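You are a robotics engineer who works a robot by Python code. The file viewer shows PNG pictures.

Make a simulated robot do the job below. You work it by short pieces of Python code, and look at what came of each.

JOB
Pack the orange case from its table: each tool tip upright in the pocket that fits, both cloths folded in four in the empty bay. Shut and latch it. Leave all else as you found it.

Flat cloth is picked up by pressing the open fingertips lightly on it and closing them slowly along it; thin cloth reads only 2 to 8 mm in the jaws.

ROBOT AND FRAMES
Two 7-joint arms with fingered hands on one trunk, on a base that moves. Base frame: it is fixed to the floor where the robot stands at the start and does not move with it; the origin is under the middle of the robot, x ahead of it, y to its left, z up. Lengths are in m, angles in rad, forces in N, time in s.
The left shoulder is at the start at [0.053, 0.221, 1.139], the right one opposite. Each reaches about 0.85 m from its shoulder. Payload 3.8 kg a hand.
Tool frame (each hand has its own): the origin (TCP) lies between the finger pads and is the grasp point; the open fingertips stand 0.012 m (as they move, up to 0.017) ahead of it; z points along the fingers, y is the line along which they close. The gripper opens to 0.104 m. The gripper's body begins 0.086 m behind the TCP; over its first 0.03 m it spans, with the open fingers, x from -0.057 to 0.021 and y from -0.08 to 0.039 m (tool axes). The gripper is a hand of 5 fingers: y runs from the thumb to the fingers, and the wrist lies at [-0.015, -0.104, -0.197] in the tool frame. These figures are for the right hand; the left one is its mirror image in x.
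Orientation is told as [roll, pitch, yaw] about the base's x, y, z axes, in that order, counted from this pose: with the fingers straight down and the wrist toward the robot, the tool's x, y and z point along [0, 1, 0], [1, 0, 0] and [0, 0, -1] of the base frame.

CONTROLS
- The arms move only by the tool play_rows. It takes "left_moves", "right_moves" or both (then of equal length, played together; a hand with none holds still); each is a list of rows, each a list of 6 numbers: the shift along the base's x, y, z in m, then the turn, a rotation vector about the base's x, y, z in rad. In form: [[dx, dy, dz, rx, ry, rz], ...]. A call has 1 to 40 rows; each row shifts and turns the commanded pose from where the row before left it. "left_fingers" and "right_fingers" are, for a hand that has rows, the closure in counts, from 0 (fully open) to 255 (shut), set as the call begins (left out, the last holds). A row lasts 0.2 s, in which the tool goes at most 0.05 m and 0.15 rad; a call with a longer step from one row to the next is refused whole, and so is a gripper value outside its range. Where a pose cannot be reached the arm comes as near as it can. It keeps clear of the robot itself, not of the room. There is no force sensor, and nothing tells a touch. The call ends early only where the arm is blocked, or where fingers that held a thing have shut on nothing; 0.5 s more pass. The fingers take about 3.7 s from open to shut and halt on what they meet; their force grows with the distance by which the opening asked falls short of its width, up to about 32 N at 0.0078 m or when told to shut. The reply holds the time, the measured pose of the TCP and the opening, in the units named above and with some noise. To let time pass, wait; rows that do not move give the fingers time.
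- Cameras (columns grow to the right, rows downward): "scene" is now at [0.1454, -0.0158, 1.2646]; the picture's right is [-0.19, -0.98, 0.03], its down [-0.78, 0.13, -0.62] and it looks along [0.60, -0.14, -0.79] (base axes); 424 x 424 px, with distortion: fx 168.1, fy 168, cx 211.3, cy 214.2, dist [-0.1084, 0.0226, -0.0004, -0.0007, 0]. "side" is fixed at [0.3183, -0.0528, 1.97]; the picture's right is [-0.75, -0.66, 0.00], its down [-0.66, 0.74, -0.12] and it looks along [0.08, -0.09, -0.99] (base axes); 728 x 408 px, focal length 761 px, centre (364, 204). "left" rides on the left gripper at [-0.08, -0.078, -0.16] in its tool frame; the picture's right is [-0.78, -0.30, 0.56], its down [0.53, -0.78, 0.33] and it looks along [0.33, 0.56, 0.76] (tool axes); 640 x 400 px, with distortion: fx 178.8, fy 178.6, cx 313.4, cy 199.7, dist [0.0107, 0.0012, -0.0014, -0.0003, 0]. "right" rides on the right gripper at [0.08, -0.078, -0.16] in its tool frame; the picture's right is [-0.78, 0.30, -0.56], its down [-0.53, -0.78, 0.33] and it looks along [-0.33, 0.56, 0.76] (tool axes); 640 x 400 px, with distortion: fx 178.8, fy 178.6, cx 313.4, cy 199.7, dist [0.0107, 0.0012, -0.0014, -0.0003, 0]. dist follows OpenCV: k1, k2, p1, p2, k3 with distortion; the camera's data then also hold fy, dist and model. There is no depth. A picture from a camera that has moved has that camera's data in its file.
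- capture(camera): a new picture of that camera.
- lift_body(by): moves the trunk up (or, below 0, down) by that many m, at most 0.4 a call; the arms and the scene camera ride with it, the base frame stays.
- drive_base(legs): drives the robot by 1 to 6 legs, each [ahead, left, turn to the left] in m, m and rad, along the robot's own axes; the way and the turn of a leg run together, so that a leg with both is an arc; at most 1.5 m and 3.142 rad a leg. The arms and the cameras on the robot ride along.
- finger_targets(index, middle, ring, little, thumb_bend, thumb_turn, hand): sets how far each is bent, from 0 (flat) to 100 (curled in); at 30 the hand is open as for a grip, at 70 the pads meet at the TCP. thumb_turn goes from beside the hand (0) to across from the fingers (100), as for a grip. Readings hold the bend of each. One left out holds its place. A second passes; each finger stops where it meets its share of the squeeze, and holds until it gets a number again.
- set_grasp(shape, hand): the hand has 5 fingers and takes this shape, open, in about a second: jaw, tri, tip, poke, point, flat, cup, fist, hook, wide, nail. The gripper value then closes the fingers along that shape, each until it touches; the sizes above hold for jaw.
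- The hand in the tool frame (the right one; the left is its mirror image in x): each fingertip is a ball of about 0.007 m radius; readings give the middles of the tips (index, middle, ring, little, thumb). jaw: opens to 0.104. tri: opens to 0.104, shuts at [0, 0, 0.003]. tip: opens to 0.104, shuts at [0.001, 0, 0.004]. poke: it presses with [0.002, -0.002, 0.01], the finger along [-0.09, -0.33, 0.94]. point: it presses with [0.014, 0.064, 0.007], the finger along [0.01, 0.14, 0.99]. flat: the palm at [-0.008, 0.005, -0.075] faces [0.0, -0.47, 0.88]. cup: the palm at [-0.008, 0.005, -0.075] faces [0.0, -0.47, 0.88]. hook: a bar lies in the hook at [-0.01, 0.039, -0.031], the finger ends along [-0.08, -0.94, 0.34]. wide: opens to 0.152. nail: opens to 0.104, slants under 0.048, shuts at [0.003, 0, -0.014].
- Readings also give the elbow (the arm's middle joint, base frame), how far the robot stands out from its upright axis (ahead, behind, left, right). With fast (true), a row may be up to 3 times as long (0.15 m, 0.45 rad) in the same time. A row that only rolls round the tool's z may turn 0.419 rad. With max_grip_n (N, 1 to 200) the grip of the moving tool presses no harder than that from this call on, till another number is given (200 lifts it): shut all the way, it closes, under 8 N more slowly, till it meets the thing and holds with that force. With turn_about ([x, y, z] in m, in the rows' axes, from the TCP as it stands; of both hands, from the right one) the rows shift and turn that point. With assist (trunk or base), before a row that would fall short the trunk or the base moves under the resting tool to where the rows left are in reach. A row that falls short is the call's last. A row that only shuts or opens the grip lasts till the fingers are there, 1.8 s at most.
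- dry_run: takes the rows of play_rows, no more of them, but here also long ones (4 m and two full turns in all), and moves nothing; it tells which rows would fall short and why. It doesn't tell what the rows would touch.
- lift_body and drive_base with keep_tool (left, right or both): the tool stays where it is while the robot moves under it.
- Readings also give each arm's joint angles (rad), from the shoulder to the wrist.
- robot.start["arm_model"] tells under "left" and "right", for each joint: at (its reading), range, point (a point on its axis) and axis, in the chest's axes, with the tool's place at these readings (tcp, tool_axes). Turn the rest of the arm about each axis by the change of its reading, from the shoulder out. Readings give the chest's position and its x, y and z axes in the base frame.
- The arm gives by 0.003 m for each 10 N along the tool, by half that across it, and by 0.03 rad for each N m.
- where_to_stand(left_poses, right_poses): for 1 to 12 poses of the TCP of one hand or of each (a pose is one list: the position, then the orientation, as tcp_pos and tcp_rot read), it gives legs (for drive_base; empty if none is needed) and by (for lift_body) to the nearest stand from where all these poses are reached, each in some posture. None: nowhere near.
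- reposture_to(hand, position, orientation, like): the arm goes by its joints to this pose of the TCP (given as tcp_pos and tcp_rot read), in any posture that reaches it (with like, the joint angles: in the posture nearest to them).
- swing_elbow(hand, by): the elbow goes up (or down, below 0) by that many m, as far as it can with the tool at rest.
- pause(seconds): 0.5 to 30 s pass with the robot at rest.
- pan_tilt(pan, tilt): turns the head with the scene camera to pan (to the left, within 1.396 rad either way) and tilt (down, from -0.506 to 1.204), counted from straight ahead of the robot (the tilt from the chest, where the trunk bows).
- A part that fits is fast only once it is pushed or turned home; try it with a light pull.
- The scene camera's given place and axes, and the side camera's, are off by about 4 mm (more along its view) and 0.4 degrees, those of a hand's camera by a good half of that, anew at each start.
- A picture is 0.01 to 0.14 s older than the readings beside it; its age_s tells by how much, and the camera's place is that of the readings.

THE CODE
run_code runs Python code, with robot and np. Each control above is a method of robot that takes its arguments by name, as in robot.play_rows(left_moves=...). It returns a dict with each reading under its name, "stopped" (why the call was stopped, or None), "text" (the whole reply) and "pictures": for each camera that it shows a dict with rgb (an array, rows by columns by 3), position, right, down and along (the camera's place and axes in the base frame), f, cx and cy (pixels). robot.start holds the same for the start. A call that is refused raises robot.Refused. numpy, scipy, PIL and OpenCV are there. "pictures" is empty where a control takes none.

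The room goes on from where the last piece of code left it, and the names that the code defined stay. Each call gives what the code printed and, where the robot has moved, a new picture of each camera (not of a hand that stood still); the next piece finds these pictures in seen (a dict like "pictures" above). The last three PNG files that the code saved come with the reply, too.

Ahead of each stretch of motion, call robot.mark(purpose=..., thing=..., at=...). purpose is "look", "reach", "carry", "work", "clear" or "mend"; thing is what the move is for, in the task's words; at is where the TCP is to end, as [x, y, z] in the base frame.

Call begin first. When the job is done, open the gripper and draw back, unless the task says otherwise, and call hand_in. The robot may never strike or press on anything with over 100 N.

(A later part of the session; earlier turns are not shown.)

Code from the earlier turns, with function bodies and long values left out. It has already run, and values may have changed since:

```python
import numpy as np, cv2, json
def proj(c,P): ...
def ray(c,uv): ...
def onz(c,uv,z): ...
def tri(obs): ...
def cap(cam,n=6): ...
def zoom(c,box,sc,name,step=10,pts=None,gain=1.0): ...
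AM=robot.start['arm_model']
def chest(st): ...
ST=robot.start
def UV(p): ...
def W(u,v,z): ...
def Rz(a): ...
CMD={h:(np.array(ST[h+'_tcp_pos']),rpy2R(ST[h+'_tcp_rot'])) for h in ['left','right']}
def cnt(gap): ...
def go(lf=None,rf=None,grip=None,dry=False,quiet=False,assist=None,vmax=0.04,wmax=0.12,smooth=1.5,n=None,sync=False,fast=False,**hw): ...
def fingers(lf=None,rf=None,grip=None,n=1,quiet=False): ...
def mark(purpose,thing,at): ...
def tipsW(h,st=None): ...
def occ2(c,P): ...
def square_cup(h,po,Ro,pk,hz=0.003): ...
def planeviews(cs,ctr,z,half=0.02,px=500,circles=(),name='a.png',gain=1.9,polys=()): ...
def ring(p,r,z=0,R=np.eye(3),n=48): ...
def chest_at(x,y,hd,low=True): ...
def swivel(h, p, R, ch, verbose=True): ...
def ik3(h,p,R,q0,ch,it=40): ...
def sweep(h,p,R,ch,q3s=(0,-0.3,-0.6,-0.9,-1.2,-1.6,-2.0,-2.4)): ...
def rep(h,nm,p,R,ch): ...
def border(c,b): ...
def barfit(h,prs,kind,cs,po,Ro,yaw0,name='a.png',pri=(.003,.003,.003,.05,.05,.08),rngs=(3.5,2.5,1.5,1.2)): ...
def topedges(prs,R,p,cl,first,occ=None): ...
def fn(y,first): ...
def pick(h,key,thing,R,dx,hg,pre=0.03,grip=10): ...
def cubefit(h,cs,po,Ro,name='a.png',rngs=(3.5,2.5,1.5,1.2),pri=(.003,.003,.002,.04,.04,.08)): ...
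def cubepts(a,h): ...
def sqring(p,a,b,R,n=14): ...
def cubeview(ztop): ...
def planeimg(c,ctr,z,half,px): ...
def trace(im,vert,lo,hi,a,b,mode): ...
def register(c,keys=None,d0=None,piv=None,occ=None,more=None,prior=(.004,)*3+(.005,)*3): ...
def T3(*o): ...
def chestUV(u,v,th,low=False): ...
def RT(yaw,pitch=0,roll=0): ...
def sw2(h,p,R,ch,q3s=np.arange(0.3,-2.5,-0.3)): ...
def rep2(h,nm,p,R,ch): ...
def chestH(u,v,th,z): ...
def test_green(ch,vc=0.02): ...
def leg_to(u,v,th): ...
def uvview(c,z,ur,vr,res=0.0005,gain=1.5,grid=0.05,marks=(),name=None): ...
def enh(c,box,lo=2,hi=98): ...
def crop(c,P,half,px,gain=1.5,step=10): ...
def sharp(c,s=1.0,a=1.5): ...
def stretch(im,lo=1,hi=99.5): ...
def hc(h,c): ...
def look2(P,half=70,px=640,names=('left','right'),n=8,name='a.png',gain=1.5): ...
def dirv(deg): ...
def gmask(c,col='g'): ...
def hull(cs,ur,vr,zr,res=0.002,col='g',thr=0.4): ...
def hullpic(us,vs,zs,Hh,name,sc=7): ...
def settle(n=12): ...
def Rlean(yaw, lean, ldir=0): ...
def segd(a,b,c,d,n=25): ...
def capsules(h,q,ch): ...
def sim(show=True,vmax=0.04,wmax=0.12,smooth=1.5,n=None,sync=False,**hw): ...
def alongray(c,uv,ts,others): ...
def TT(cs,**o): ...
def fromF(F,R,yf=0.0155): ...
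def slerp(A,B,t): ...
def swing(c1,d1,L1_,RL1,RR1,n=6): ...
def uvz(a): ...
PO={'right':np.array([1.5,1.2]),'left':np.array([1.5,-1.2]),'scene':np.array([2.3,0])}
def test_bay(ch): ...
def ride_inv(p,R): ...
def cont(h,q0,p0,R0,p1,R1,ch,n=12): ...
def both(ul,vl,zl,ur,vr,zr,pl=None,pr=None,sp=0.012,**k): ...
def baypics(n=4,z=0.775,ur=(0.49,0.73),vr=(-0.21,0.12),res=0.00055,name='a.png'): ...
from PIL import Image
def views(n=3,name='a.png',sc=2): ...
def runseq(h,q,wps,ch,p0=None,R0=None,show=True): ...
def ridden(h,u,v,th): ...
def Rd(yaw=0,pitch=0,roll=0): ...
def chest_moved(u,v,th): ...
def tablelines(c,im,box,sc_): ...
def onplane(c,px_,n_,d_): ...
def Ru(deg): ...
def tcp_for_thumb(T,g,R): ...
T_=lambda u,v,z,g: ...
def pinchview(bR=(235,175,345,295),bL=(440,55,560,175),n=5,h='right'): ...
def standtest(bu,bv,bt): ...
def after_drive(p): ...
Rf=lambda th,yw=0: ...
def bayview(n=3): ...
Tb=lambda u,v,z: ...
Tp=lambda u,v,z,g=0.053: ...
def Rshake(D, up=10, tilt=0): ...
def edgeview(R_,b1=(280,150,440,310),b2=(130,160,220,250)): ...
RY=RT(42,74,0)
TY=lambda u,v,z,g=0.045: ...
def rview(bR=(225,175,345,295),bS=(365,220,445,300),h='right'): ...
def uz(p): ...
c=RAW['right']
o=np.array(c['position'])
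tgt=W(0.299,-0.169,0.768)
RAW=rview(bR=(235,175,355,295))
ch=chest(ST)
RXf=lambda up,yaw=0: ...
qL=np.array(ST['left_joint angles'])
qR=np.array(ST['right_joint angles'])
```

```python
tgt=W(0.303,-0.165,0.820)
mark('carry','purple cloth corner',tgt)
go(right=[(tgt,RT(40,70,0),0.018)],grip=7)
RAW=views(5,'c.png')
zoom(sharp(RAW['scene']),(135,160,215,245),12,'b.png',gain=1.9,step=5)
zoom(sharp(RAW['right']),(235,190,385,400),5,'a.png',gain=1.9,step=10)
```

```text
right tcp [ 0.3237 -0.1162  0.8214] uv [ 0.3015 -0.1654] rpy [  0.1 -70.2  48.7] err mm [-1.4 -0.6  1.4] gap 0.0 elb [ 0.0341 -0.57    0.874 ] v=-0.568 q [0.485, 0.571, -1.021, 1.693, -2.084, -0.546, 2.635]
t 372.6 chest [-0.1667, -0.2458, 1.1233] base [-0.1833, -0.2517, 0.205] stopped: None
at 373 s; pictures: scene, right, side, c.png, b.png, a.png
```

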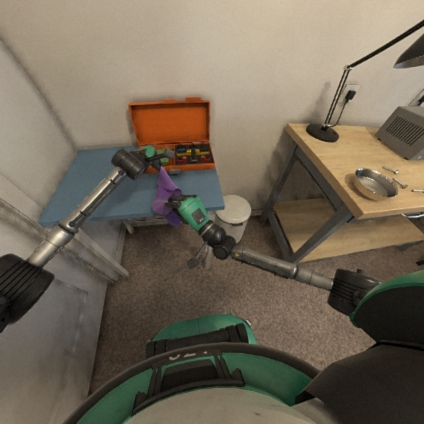

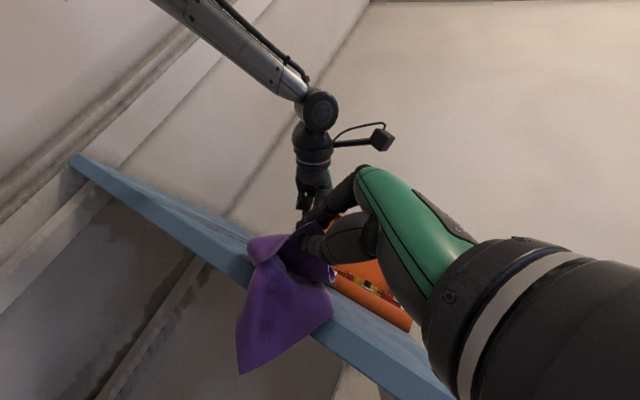

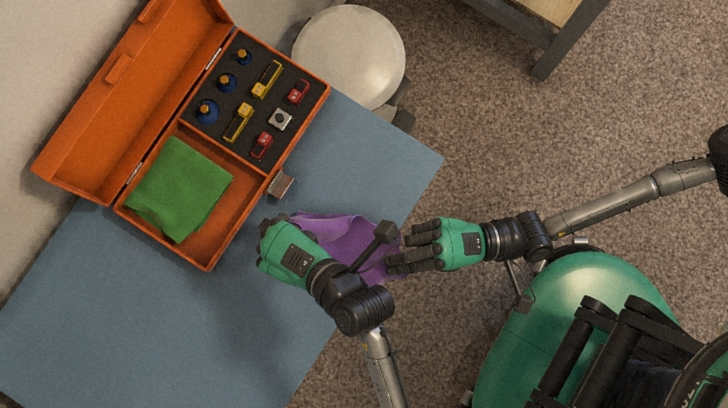

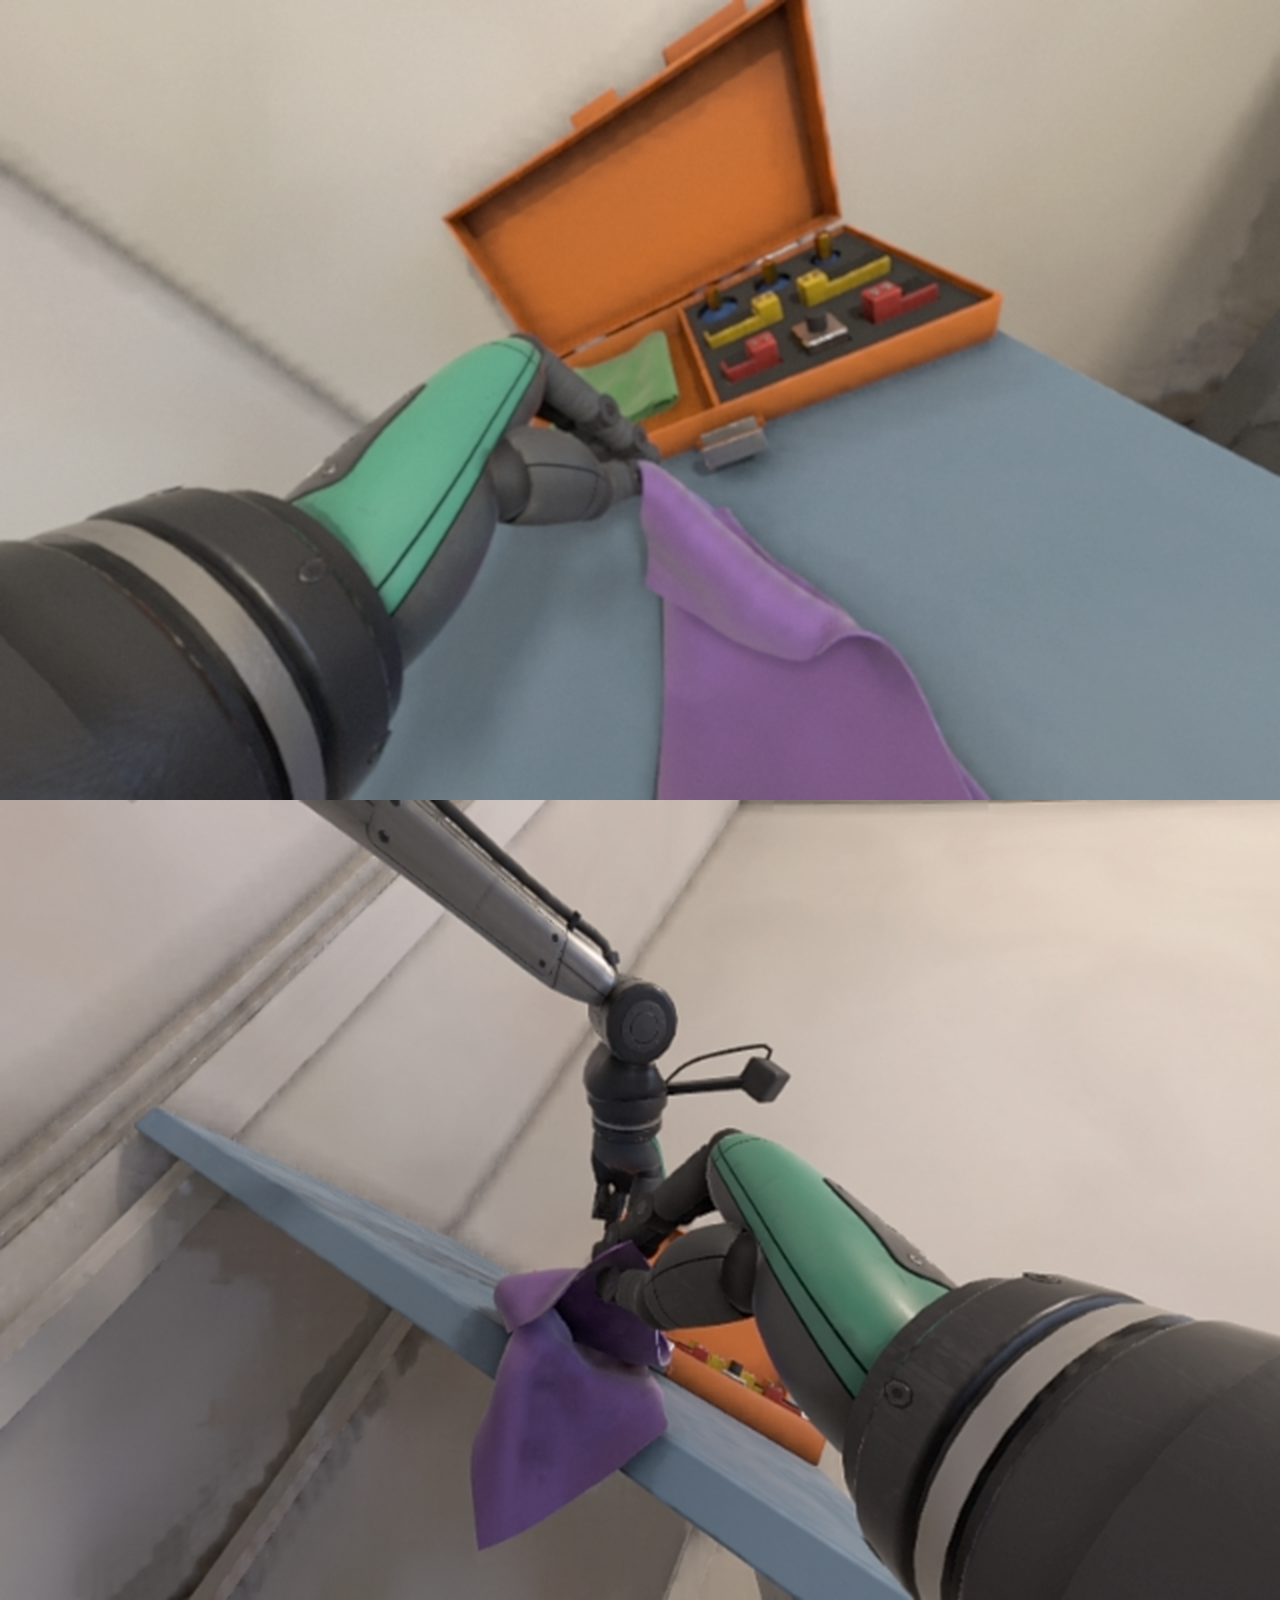

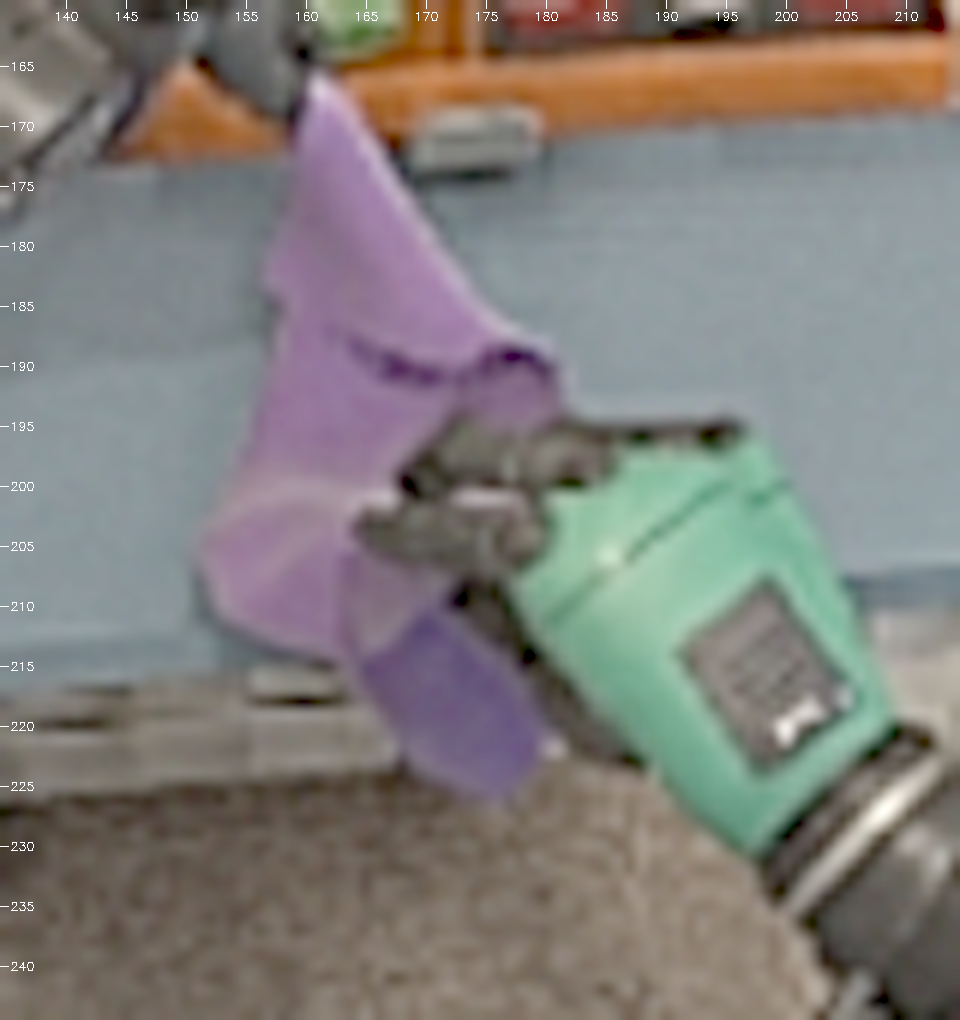

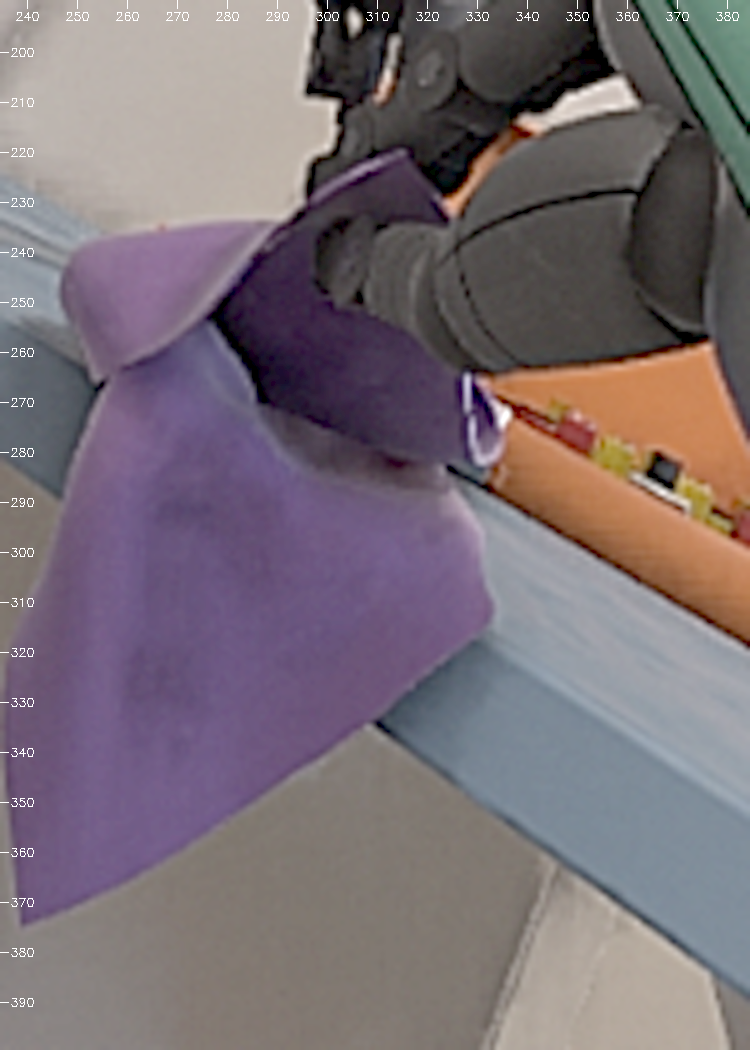

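```python
X=TT(RAW,right=(239,374.5),scene=(176,226.3))
_=TT(RAW,right=(236,325),scene=(168.5,223))
_=TT(RAW,right=(255,266),scene=(162,214.5))
print(uz(onz(RAW['right'],np.array((333,312))+PO['right'],0.764).ravel()))
RX=RXf(10,18)
print([ (UV(RX[:,i]).round(2),RX[2,i].round(2)) for i in range(3)])
wl=[(W(0.445,-0.075,0.850),RT(6,22,-22),0.03),(W(0.34,-0.03,0.845),slerp(RT(6,20,-12),RX,0.45),0.04),(W(0.245,-0.045,0.785),slerp(RT(6,20,-12),RX,0.8),0.04),(W(0.245,-0.085,0.700),RX,0.03)]
o_=sim(left=wl)
go(left=wl,dry=True)
```

```text
[ 0.2944 -0.1698] 0.69 [1.2, 0.2]
[ 0.2969 -0.1449] 0.714 [1.2, 0.3]
[ 0.3013 -0.1297] 0.764 [0.7, 0.2]
[ 0.32  -0.22   0.764]
[(array([ 0.05, -0.17]), np.float64(-0.98)), (array([0.95, 0.31]), np.float64(-0.0)), (array([ 0.3 , -0.94]), np.float64(0.17))]
left N 16 err 0.0000 q [ 0.36  0.69 -1.03  1.26  0.64  0.85  1.71] elbow [-0.12  0.18] 0.88 wrist [0.09 0.07] 0.65
arm-arm (0.068, 0, 'cam', 'fing') left max v 0.332 lowest over table (0.822, 7, 'left', 'palm')
left rows 16 model err 0.0000 q [ 0.36  0.69 -1.03  1.26  0.64  0.85  1.71] elbow [-0.1461  0.1541  0.8827] max elbow v 0.254
['every row is in reach']
at 373 s; pictures: scene, side
```

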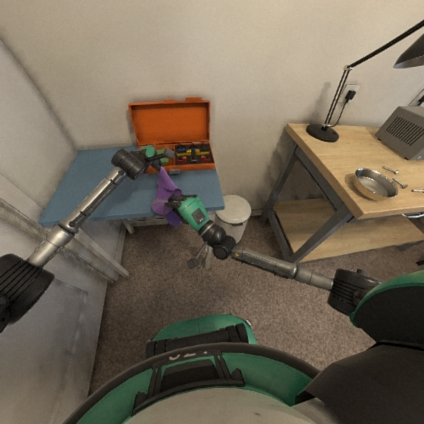

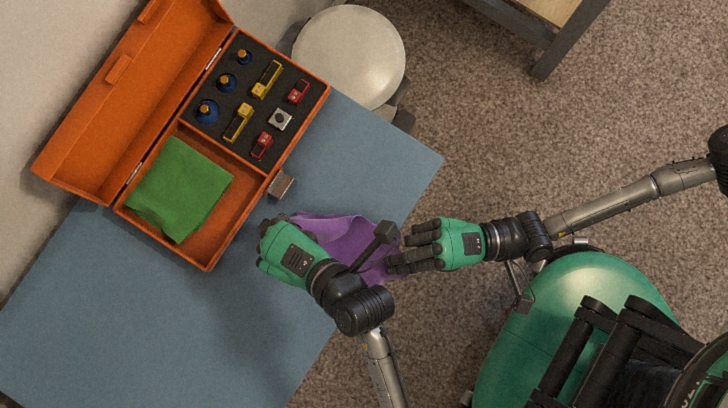

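```python
print(ST['left_fingertips'],ST['left_bend'])
wl=[(W(0.465,-0.119,0.829),None,0.002),(W(0.445,-0.070,0.848),RT(6,22,-22),0.025),(W(0.34,-0.025,0.845),slerp(RT(6,20,-12),RX,0.45),0.04),(W(0.245,-0.045,0.785),slerp(RT(6,20,-12),RX,0.8),0.04),(W(0.262,-0.092,0.700),RX,0.025)]
mark('reach','purple cloth second corner',wl[-1][0])
go(left=wl,lf=cnt(0.05),grip=7)
RAW=views(5,'c.png')
zoom(sharp(RAW['scene']),(115,160,215,255),10,'b.png',gain=1.9,step=5)
print([uz(p_).tolist() for p_ in tipsW('left')])
```

```text
[[-0.0089, 0.0029, 0.0037], [0.0095, 0.001, 0.0046], [0.025, -0.0041, -0.0664], [0.0371, -0.0043, -0.0708], [0.0002, -0.0047, 0.0038]] [69.0, 71.0, 100.0, 100.0, 70.0, 100.0]
left tcp [ 0.2712 -0.0512  0.7015] uv [ 0.2599 -0.093 ] rpy [-100.2    0.    27.2] err mm [-2.  -1.3  1.5] gap 0.0504 elb [-0.1371  0.1459  0.8771] v=0.166 q [0.387, 0.653, -1.018, 1.23, 0.623, 0.829, 1.726]
t 378.5 chest [-0.1666, -0.2457, 1.1227] base [-0.1833, -0.2517, 0.205] stopped: None
[[0.291, -0.085, 0.711], [0.293, -0.089, 0.694], [0.238, -0.048, 0.667], [0.235, -0.044, 0.654], [0.23, -0.106, 0.702]]
at 378 s; pictures: scene, left, side, c.png, b.png
```

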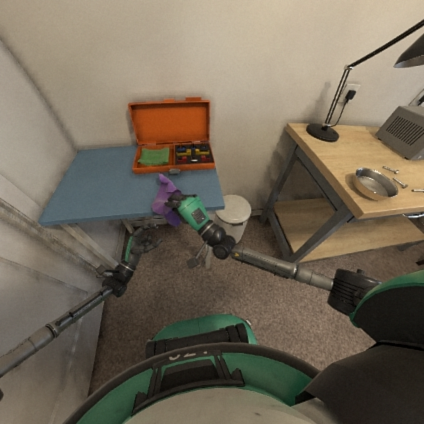

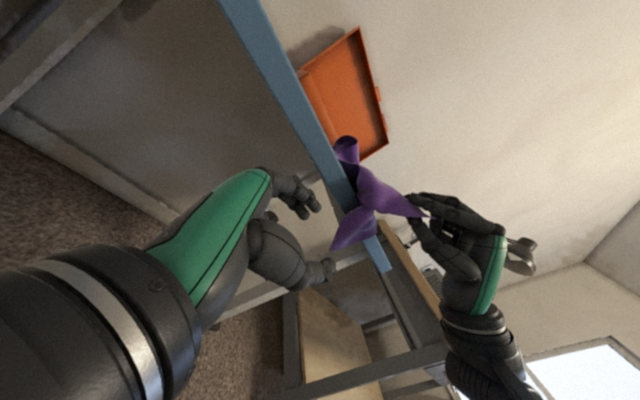

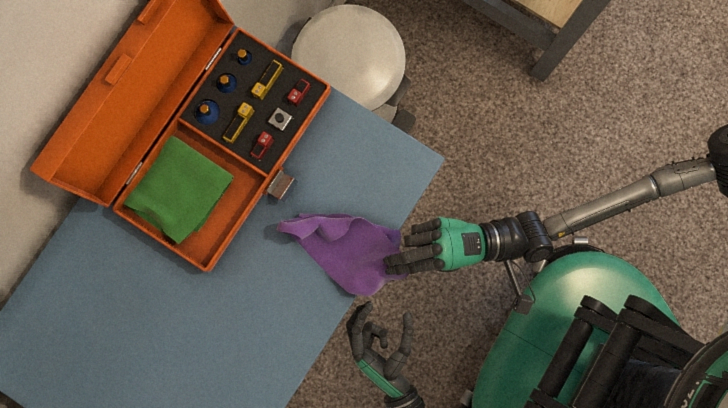

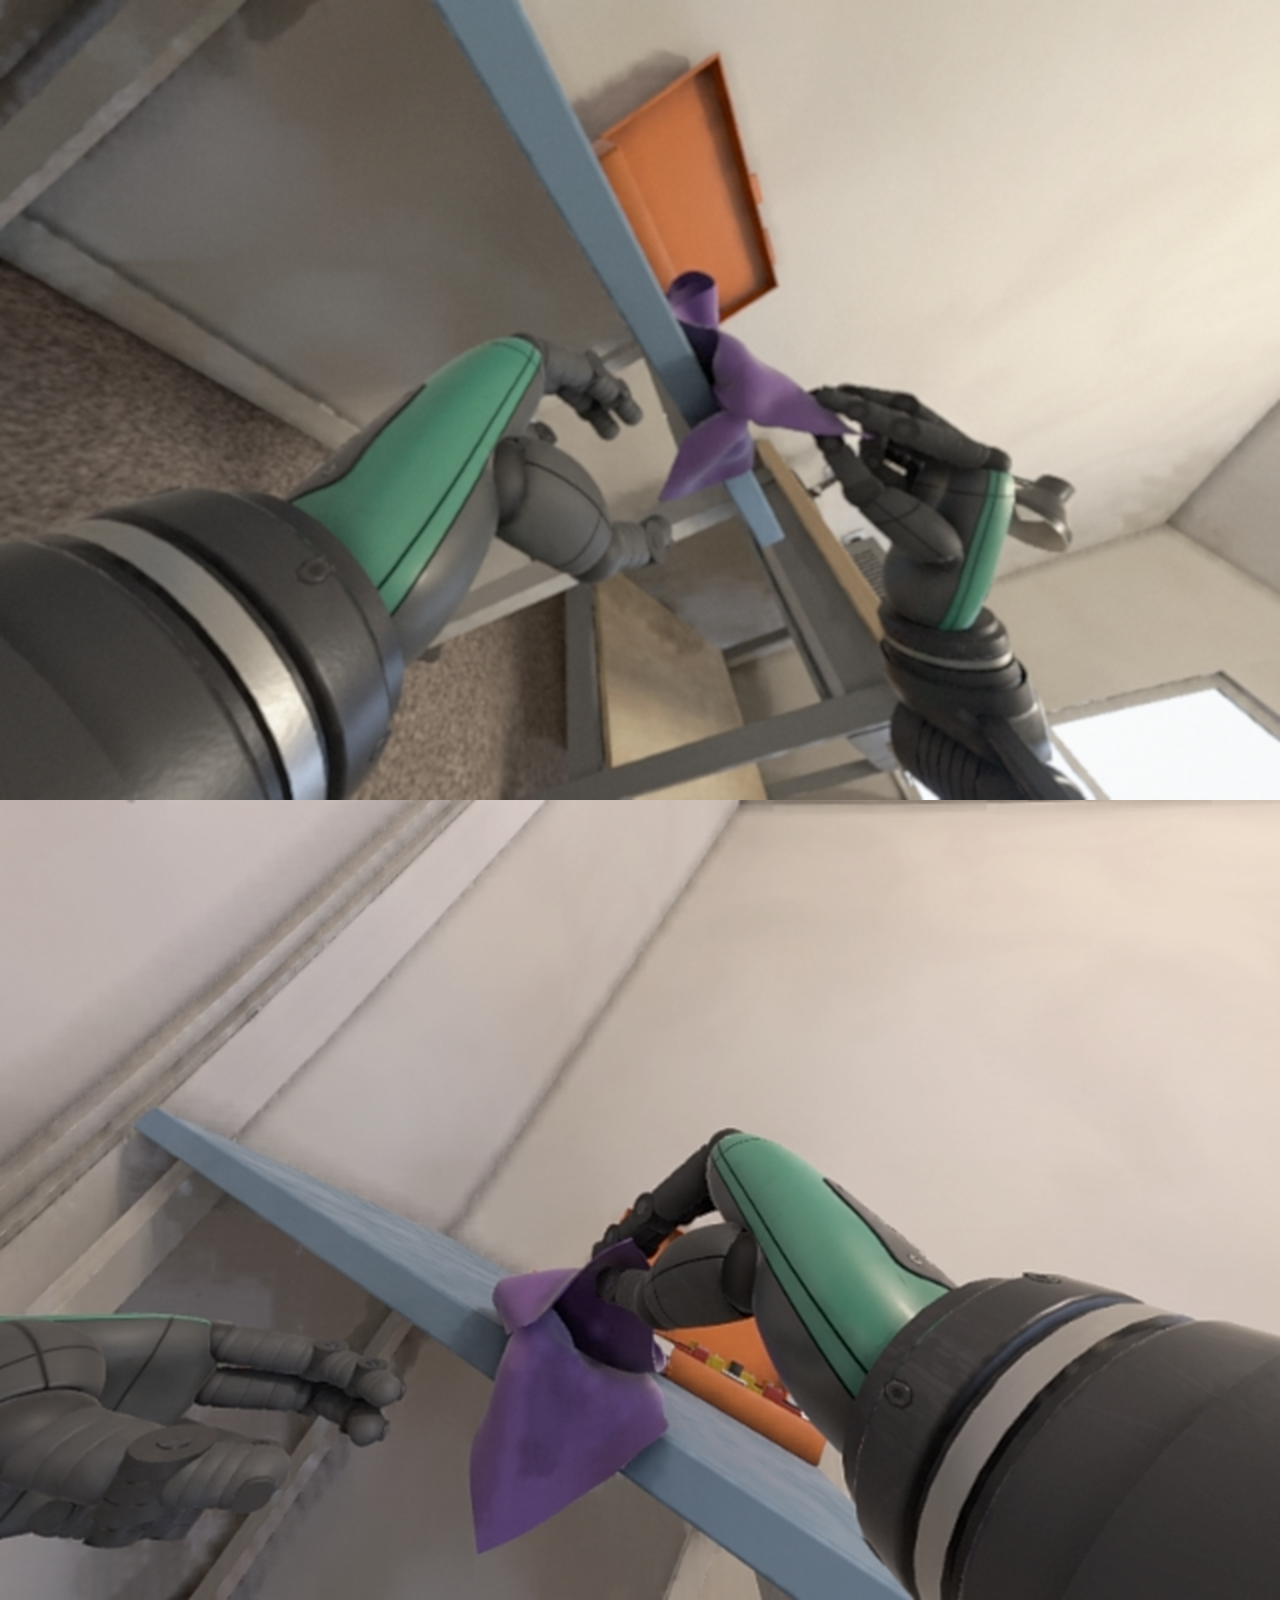

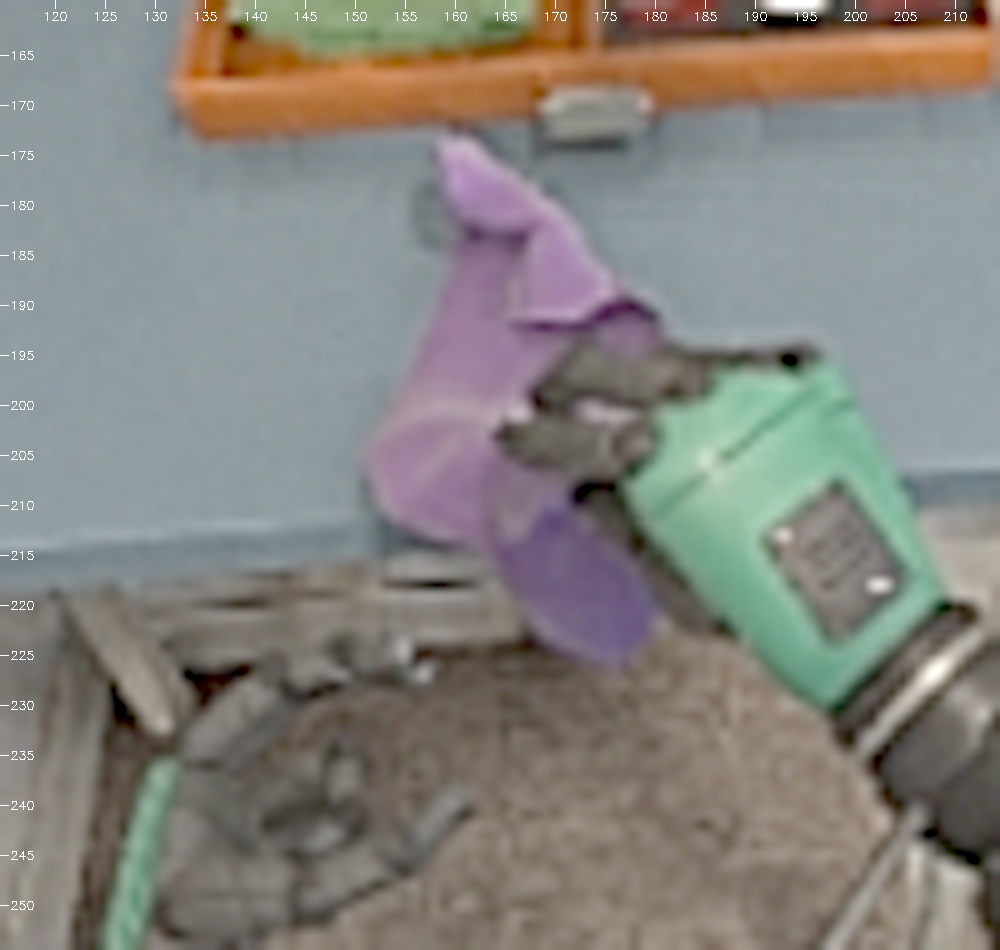

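```python
a1=zoom(sharp(RAW['left']),(290,170,410,290),7,'b.png',gain=1.9,pts=proj(RAW['left'],tipsW('left')[[0,1,4]]))
a2=zoom(sharp(RAW['right']),(120,230,340,400),840/170,'b.png',gain=1.9,pts=proj(RAW['right'],tipsW('left')[[0,1,4]]))
Image.fromarray(np.hstack([a1[:839],a2[:839]])).save('a.png')
X=TT(RAW,right=(239,376),left=(329.5,250),scene=(176,226.3))
X=TT(RAW,right=(239,376),left=(329.5,250))
_=TT(RAW,right=(235.5,330),left=(341,222))
print('left index seen by right',end=' '); _=TT(RAW,right=(190,293),left=(316,206))
```

```text
[ 0.2925 -0.1705] 0.69 [2.1, 1.2, 0.4]
[ 0.2927 -0.1716] 0.69 [2.4, 0.8]
[ 0.3029 -0.1451] 0.717 [9.3, 4.1]
left index seen by right [ 0.2942 -0.0866] 0.712 [0.5, 0.3]
at 378 s; pictures: b.png, a.png
```

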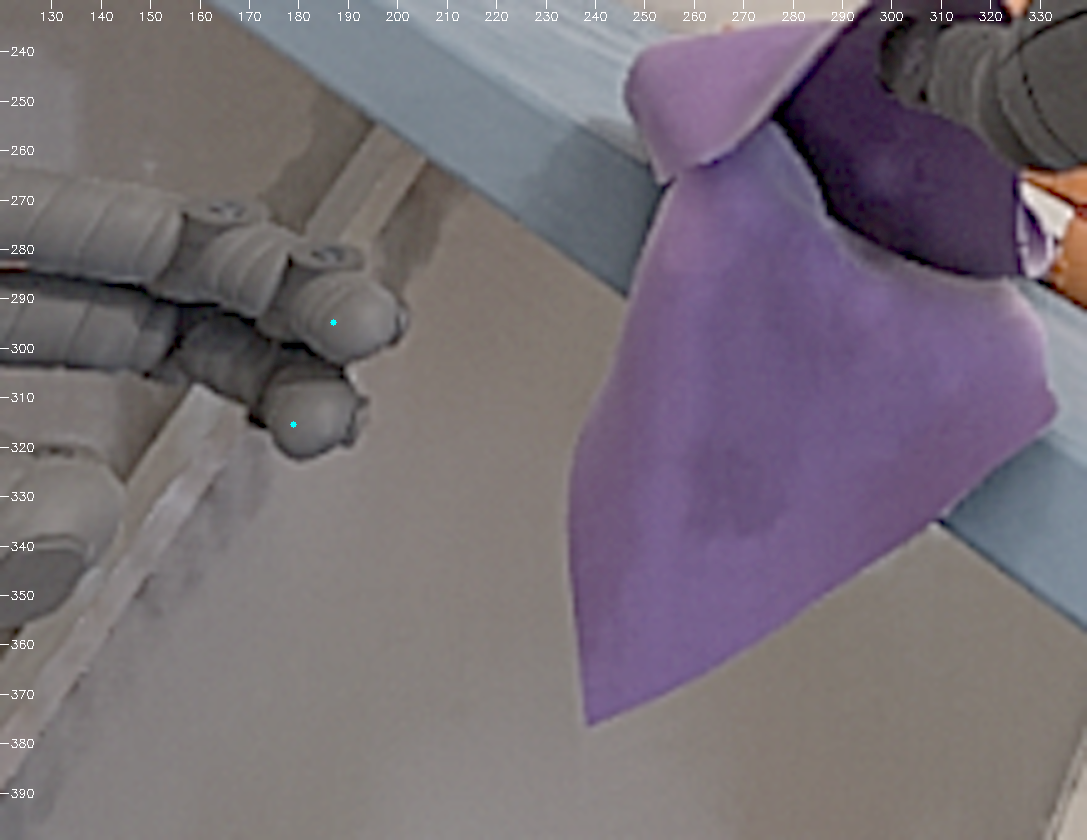

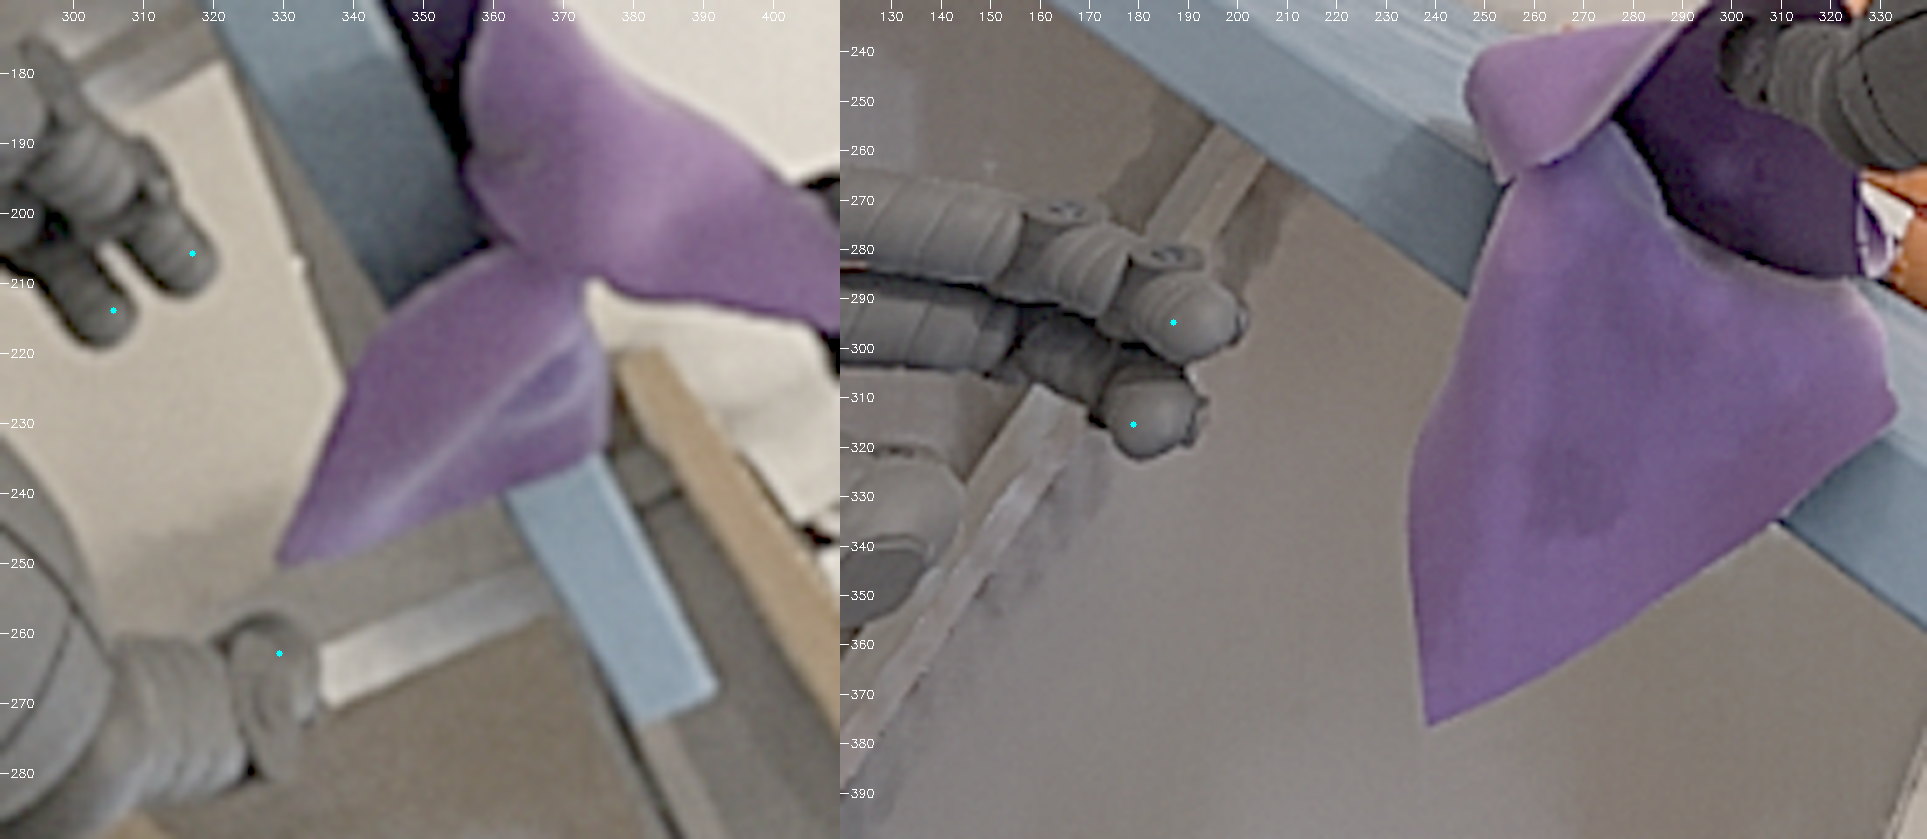

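```python
def matchedge(cA,kA,ptsA,cB,kB,polyB):
    polyB=np.array(polyB,float); S=np.vstack([np.linspace(polyB[i],polyB[i+1],30) for i in range(len(polyB)-1)])
    for a in ptsA:
        best=None
        for b in S:
            p,e=tri([(cA,np.array(a,float)+PO.get(kA,0)),(cB,b+PO.get(kB,0))]); ee=max(np.abs(x).max() for x in e)
            if best is None or ee<best[0]: best=(ee,p,b)
        print(a,best[2].round(0),uz(best[1]),round(float(best[0]),1))
matchedge(RAW['left'],'left',[(334,238),(339,225),(343,216),(350,210),(359,204.5)],RAW['right'],'right',[(239,376),(235,345),(235,330),(237,318),(243,303),(248,284),(255,266)])
print('right edge')
matchedge(RAW['left'],'left',[(340,248),(350,244),(362,239),(375,234)],RAW['right'],'right',[(239,376),(262,366),(290,348),(310,334),(333,312)])
```

```text
(334, 238) [235. 344.] [ 0.295 -0.155  0.705] 0.0
(339, 225) [238. 316.] [ 0.301 -0.142  0.72 ] 0.0
(343, 216) [244. 300.] [ 0.307 -0.136  0.731] 0.1
(350, 210) [247. 287.] [ 0.307 -0.132  0.743] 0.1
(359, 204.5) [253. 272.] [ 0.306 -0.129  0.757] 0.1
right edge
(340, 248) [256. 368.] [ 0.294 -0.181  0.702] 0.0
(350, 244) [280. 354.] [ 0.301 -0.193  0.717] 0.2
(362, 239) [305. 337.] [ 0.309 -0.206  0.736] 0.2
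(375, 234) [327. 317.] [ 0.315 -0.217  0.759] 0.2
at 378 s; pictures: none, as the robot has not moved
```

```python
wl=[(W(0.282,-0.122,0.700),RX,0.02),(W(0.284,-0.163,0.704),RX,0.014)]
mark('reach','purple cloth second corner',W(0.291,-0.162,0.712))
go(left=wl,lf=cnt(0.046),grip=7)
RAW={k:cap(k,5) for k in('left','right')}
a1=zoom(sharp(RAW['left']),(280,170,400,290),7,'b.png',gain=1.9,pts=proj(RAW['left'],tipsW('left')[[0,1,4]]))
a2=zoom(sharp(RAW['right']),(150,230,350,400),840/170,'b.png',gain=1.9,pts=proj(RAW['right'],tipsW('left')[[0,1,4]]))
Image.fromarray(np.hstack([a1[:839],a2[:839]])).save('b.png')
print([uz(p_).tolist() for p_ in tipsW('left')])
```

```text
left tcp [ 0.3043 -0.1172  0.7059] uv [ 0.2822 -0.1634] rpy [-100.1    0.    27.3] err mm [-1.7 -0.6  1.9] gap 0.0458 elb [-0.1149  0.1089  0.8591] v=0.126 q [0.426, 0.494, -1.007, 1.194, 0.621, 0.728, 1.639]
t 380.2 chest [-0.1666, -0.2458, 1.1227] base [-0.1833, -0.2517, 0.205] stopped: None
[[0.311, -0.157, 0.715], [0.312, -0.159, 0.697], [0.26, -0.118, 0.672], [0.257, -0.114, 0.658], [0.254, -0.176, 0.707]]
at 380 s; pictures: scene, left, side, b.png
```

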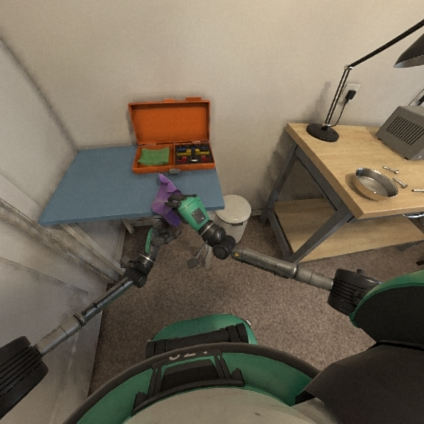

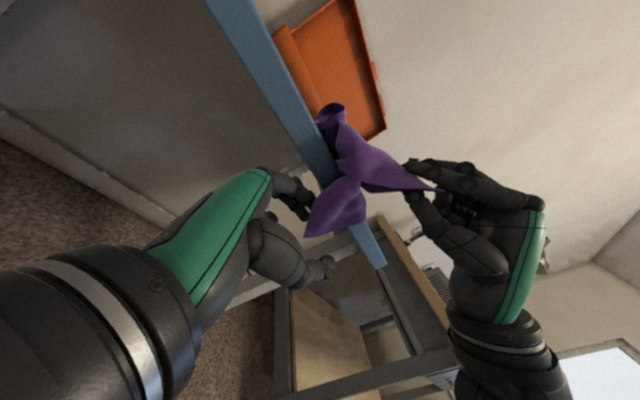

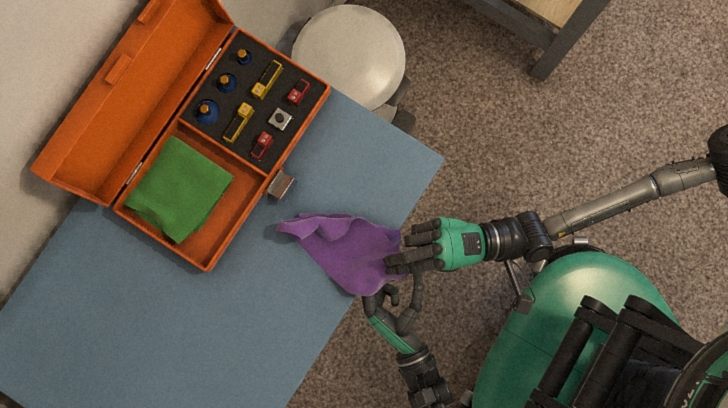

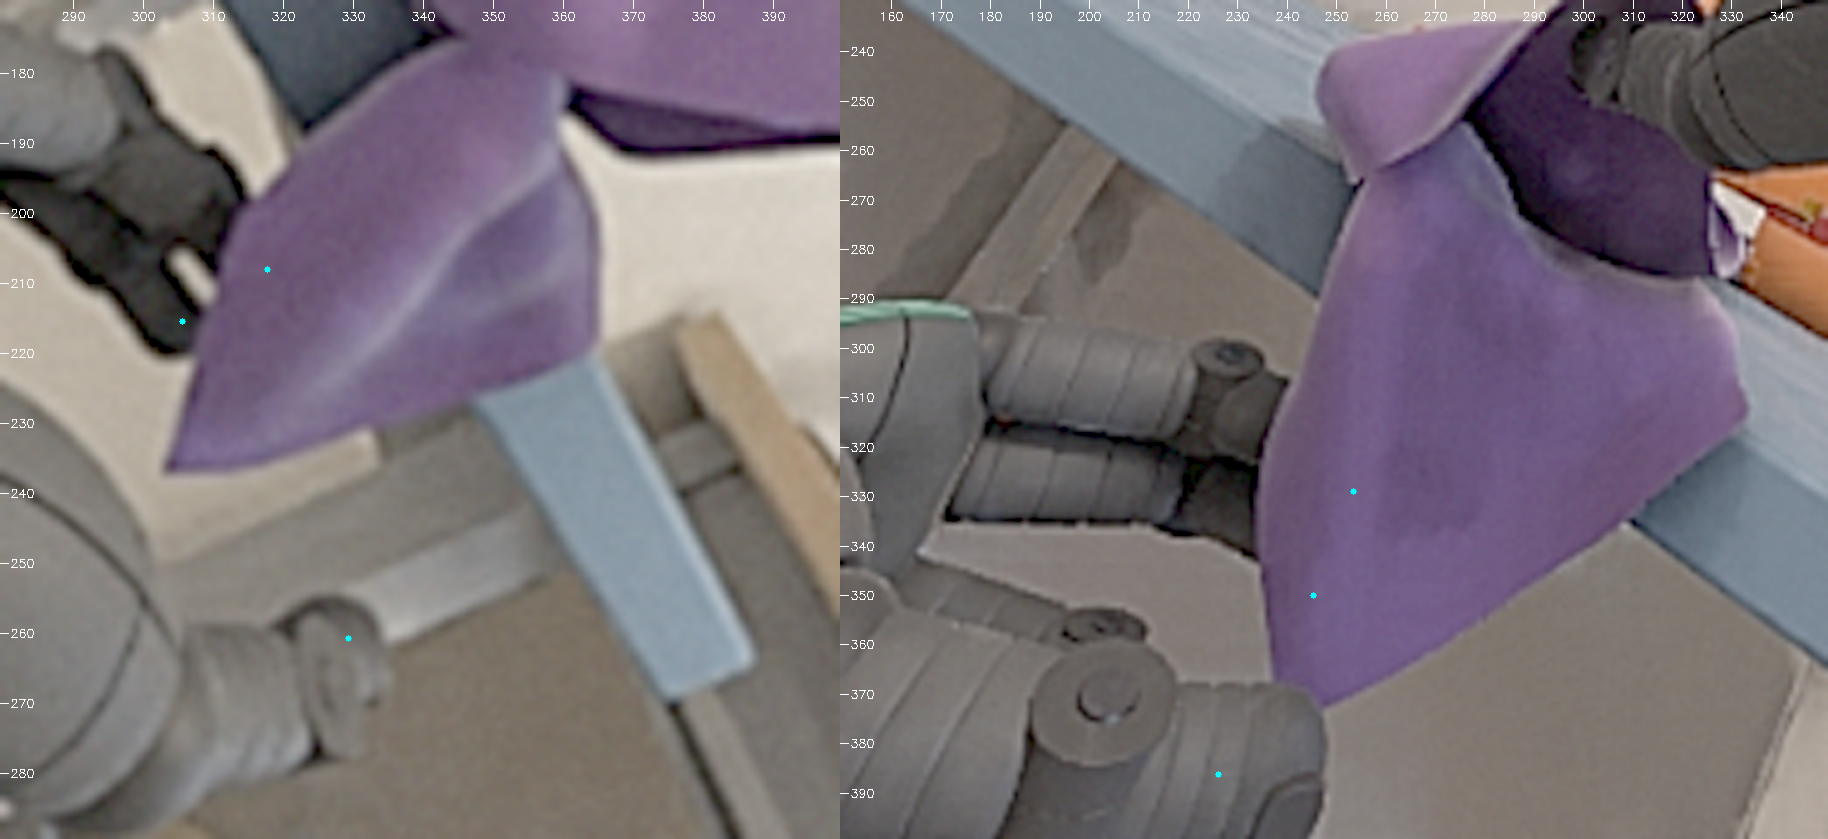

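```python
tgt=W(0.290,-0.163,0.714)
go(left=[(tgt,RX,0.003)],lf=255,grip=7,n=9)
if ST['left_finger_gap']>0.003: fingers(lf=255,grip=7)
RAW={k:cap(k,5) for k in('left','right')}
a1=zoom(sharp(RAW['left']),(280,170,400,290),7,'b.png',gain=1.9,pts=proj(RAW['left'],tipsW('left')[[0,1,4]]))
a2=zoom(sharp(RAW['right']),(150,230,350,400),840/170,'b.png',gain=1.9,pts=proj(RAW['right'],tipsW('left')[[0,1,4]]))
Image.fromarray(np.hstack([a1[:839],a2[:839]])).save('b.png')
print([uz(p_).tolist() for p_ in tipsW('left')],ST['left_bend'])
```

```text
left tcp [ 0.3098 -0.1165  0.7153] uv [ 0.2878 -0.1635] rpy [-100.     0.    27.3] err mm [-2.1 -0.9  1.3] gap 0.0 elb [-0.115   0.1119  0.861 ] v=0.129 q [0.429, 0.506, -0.997, 1.227, 0.628, 0.698, 1.635]
t 384.5 chest [-0.1666, -0.2457, 1.1227] base [-0.1833, -0.2517, 0.205] stopped: None
[[0.288, -0.165, 0.723], [0.291, -0.169, 0.708], [0.265, -0.108, 0.68], [0.264, -0.105, 0.667], [0.279, -0.17, 0.715]] [71.0, 71.0, 100.0, 100.0, 70.0, 100.0]
at 387 s; pictures: scene, left, side, b.png
```

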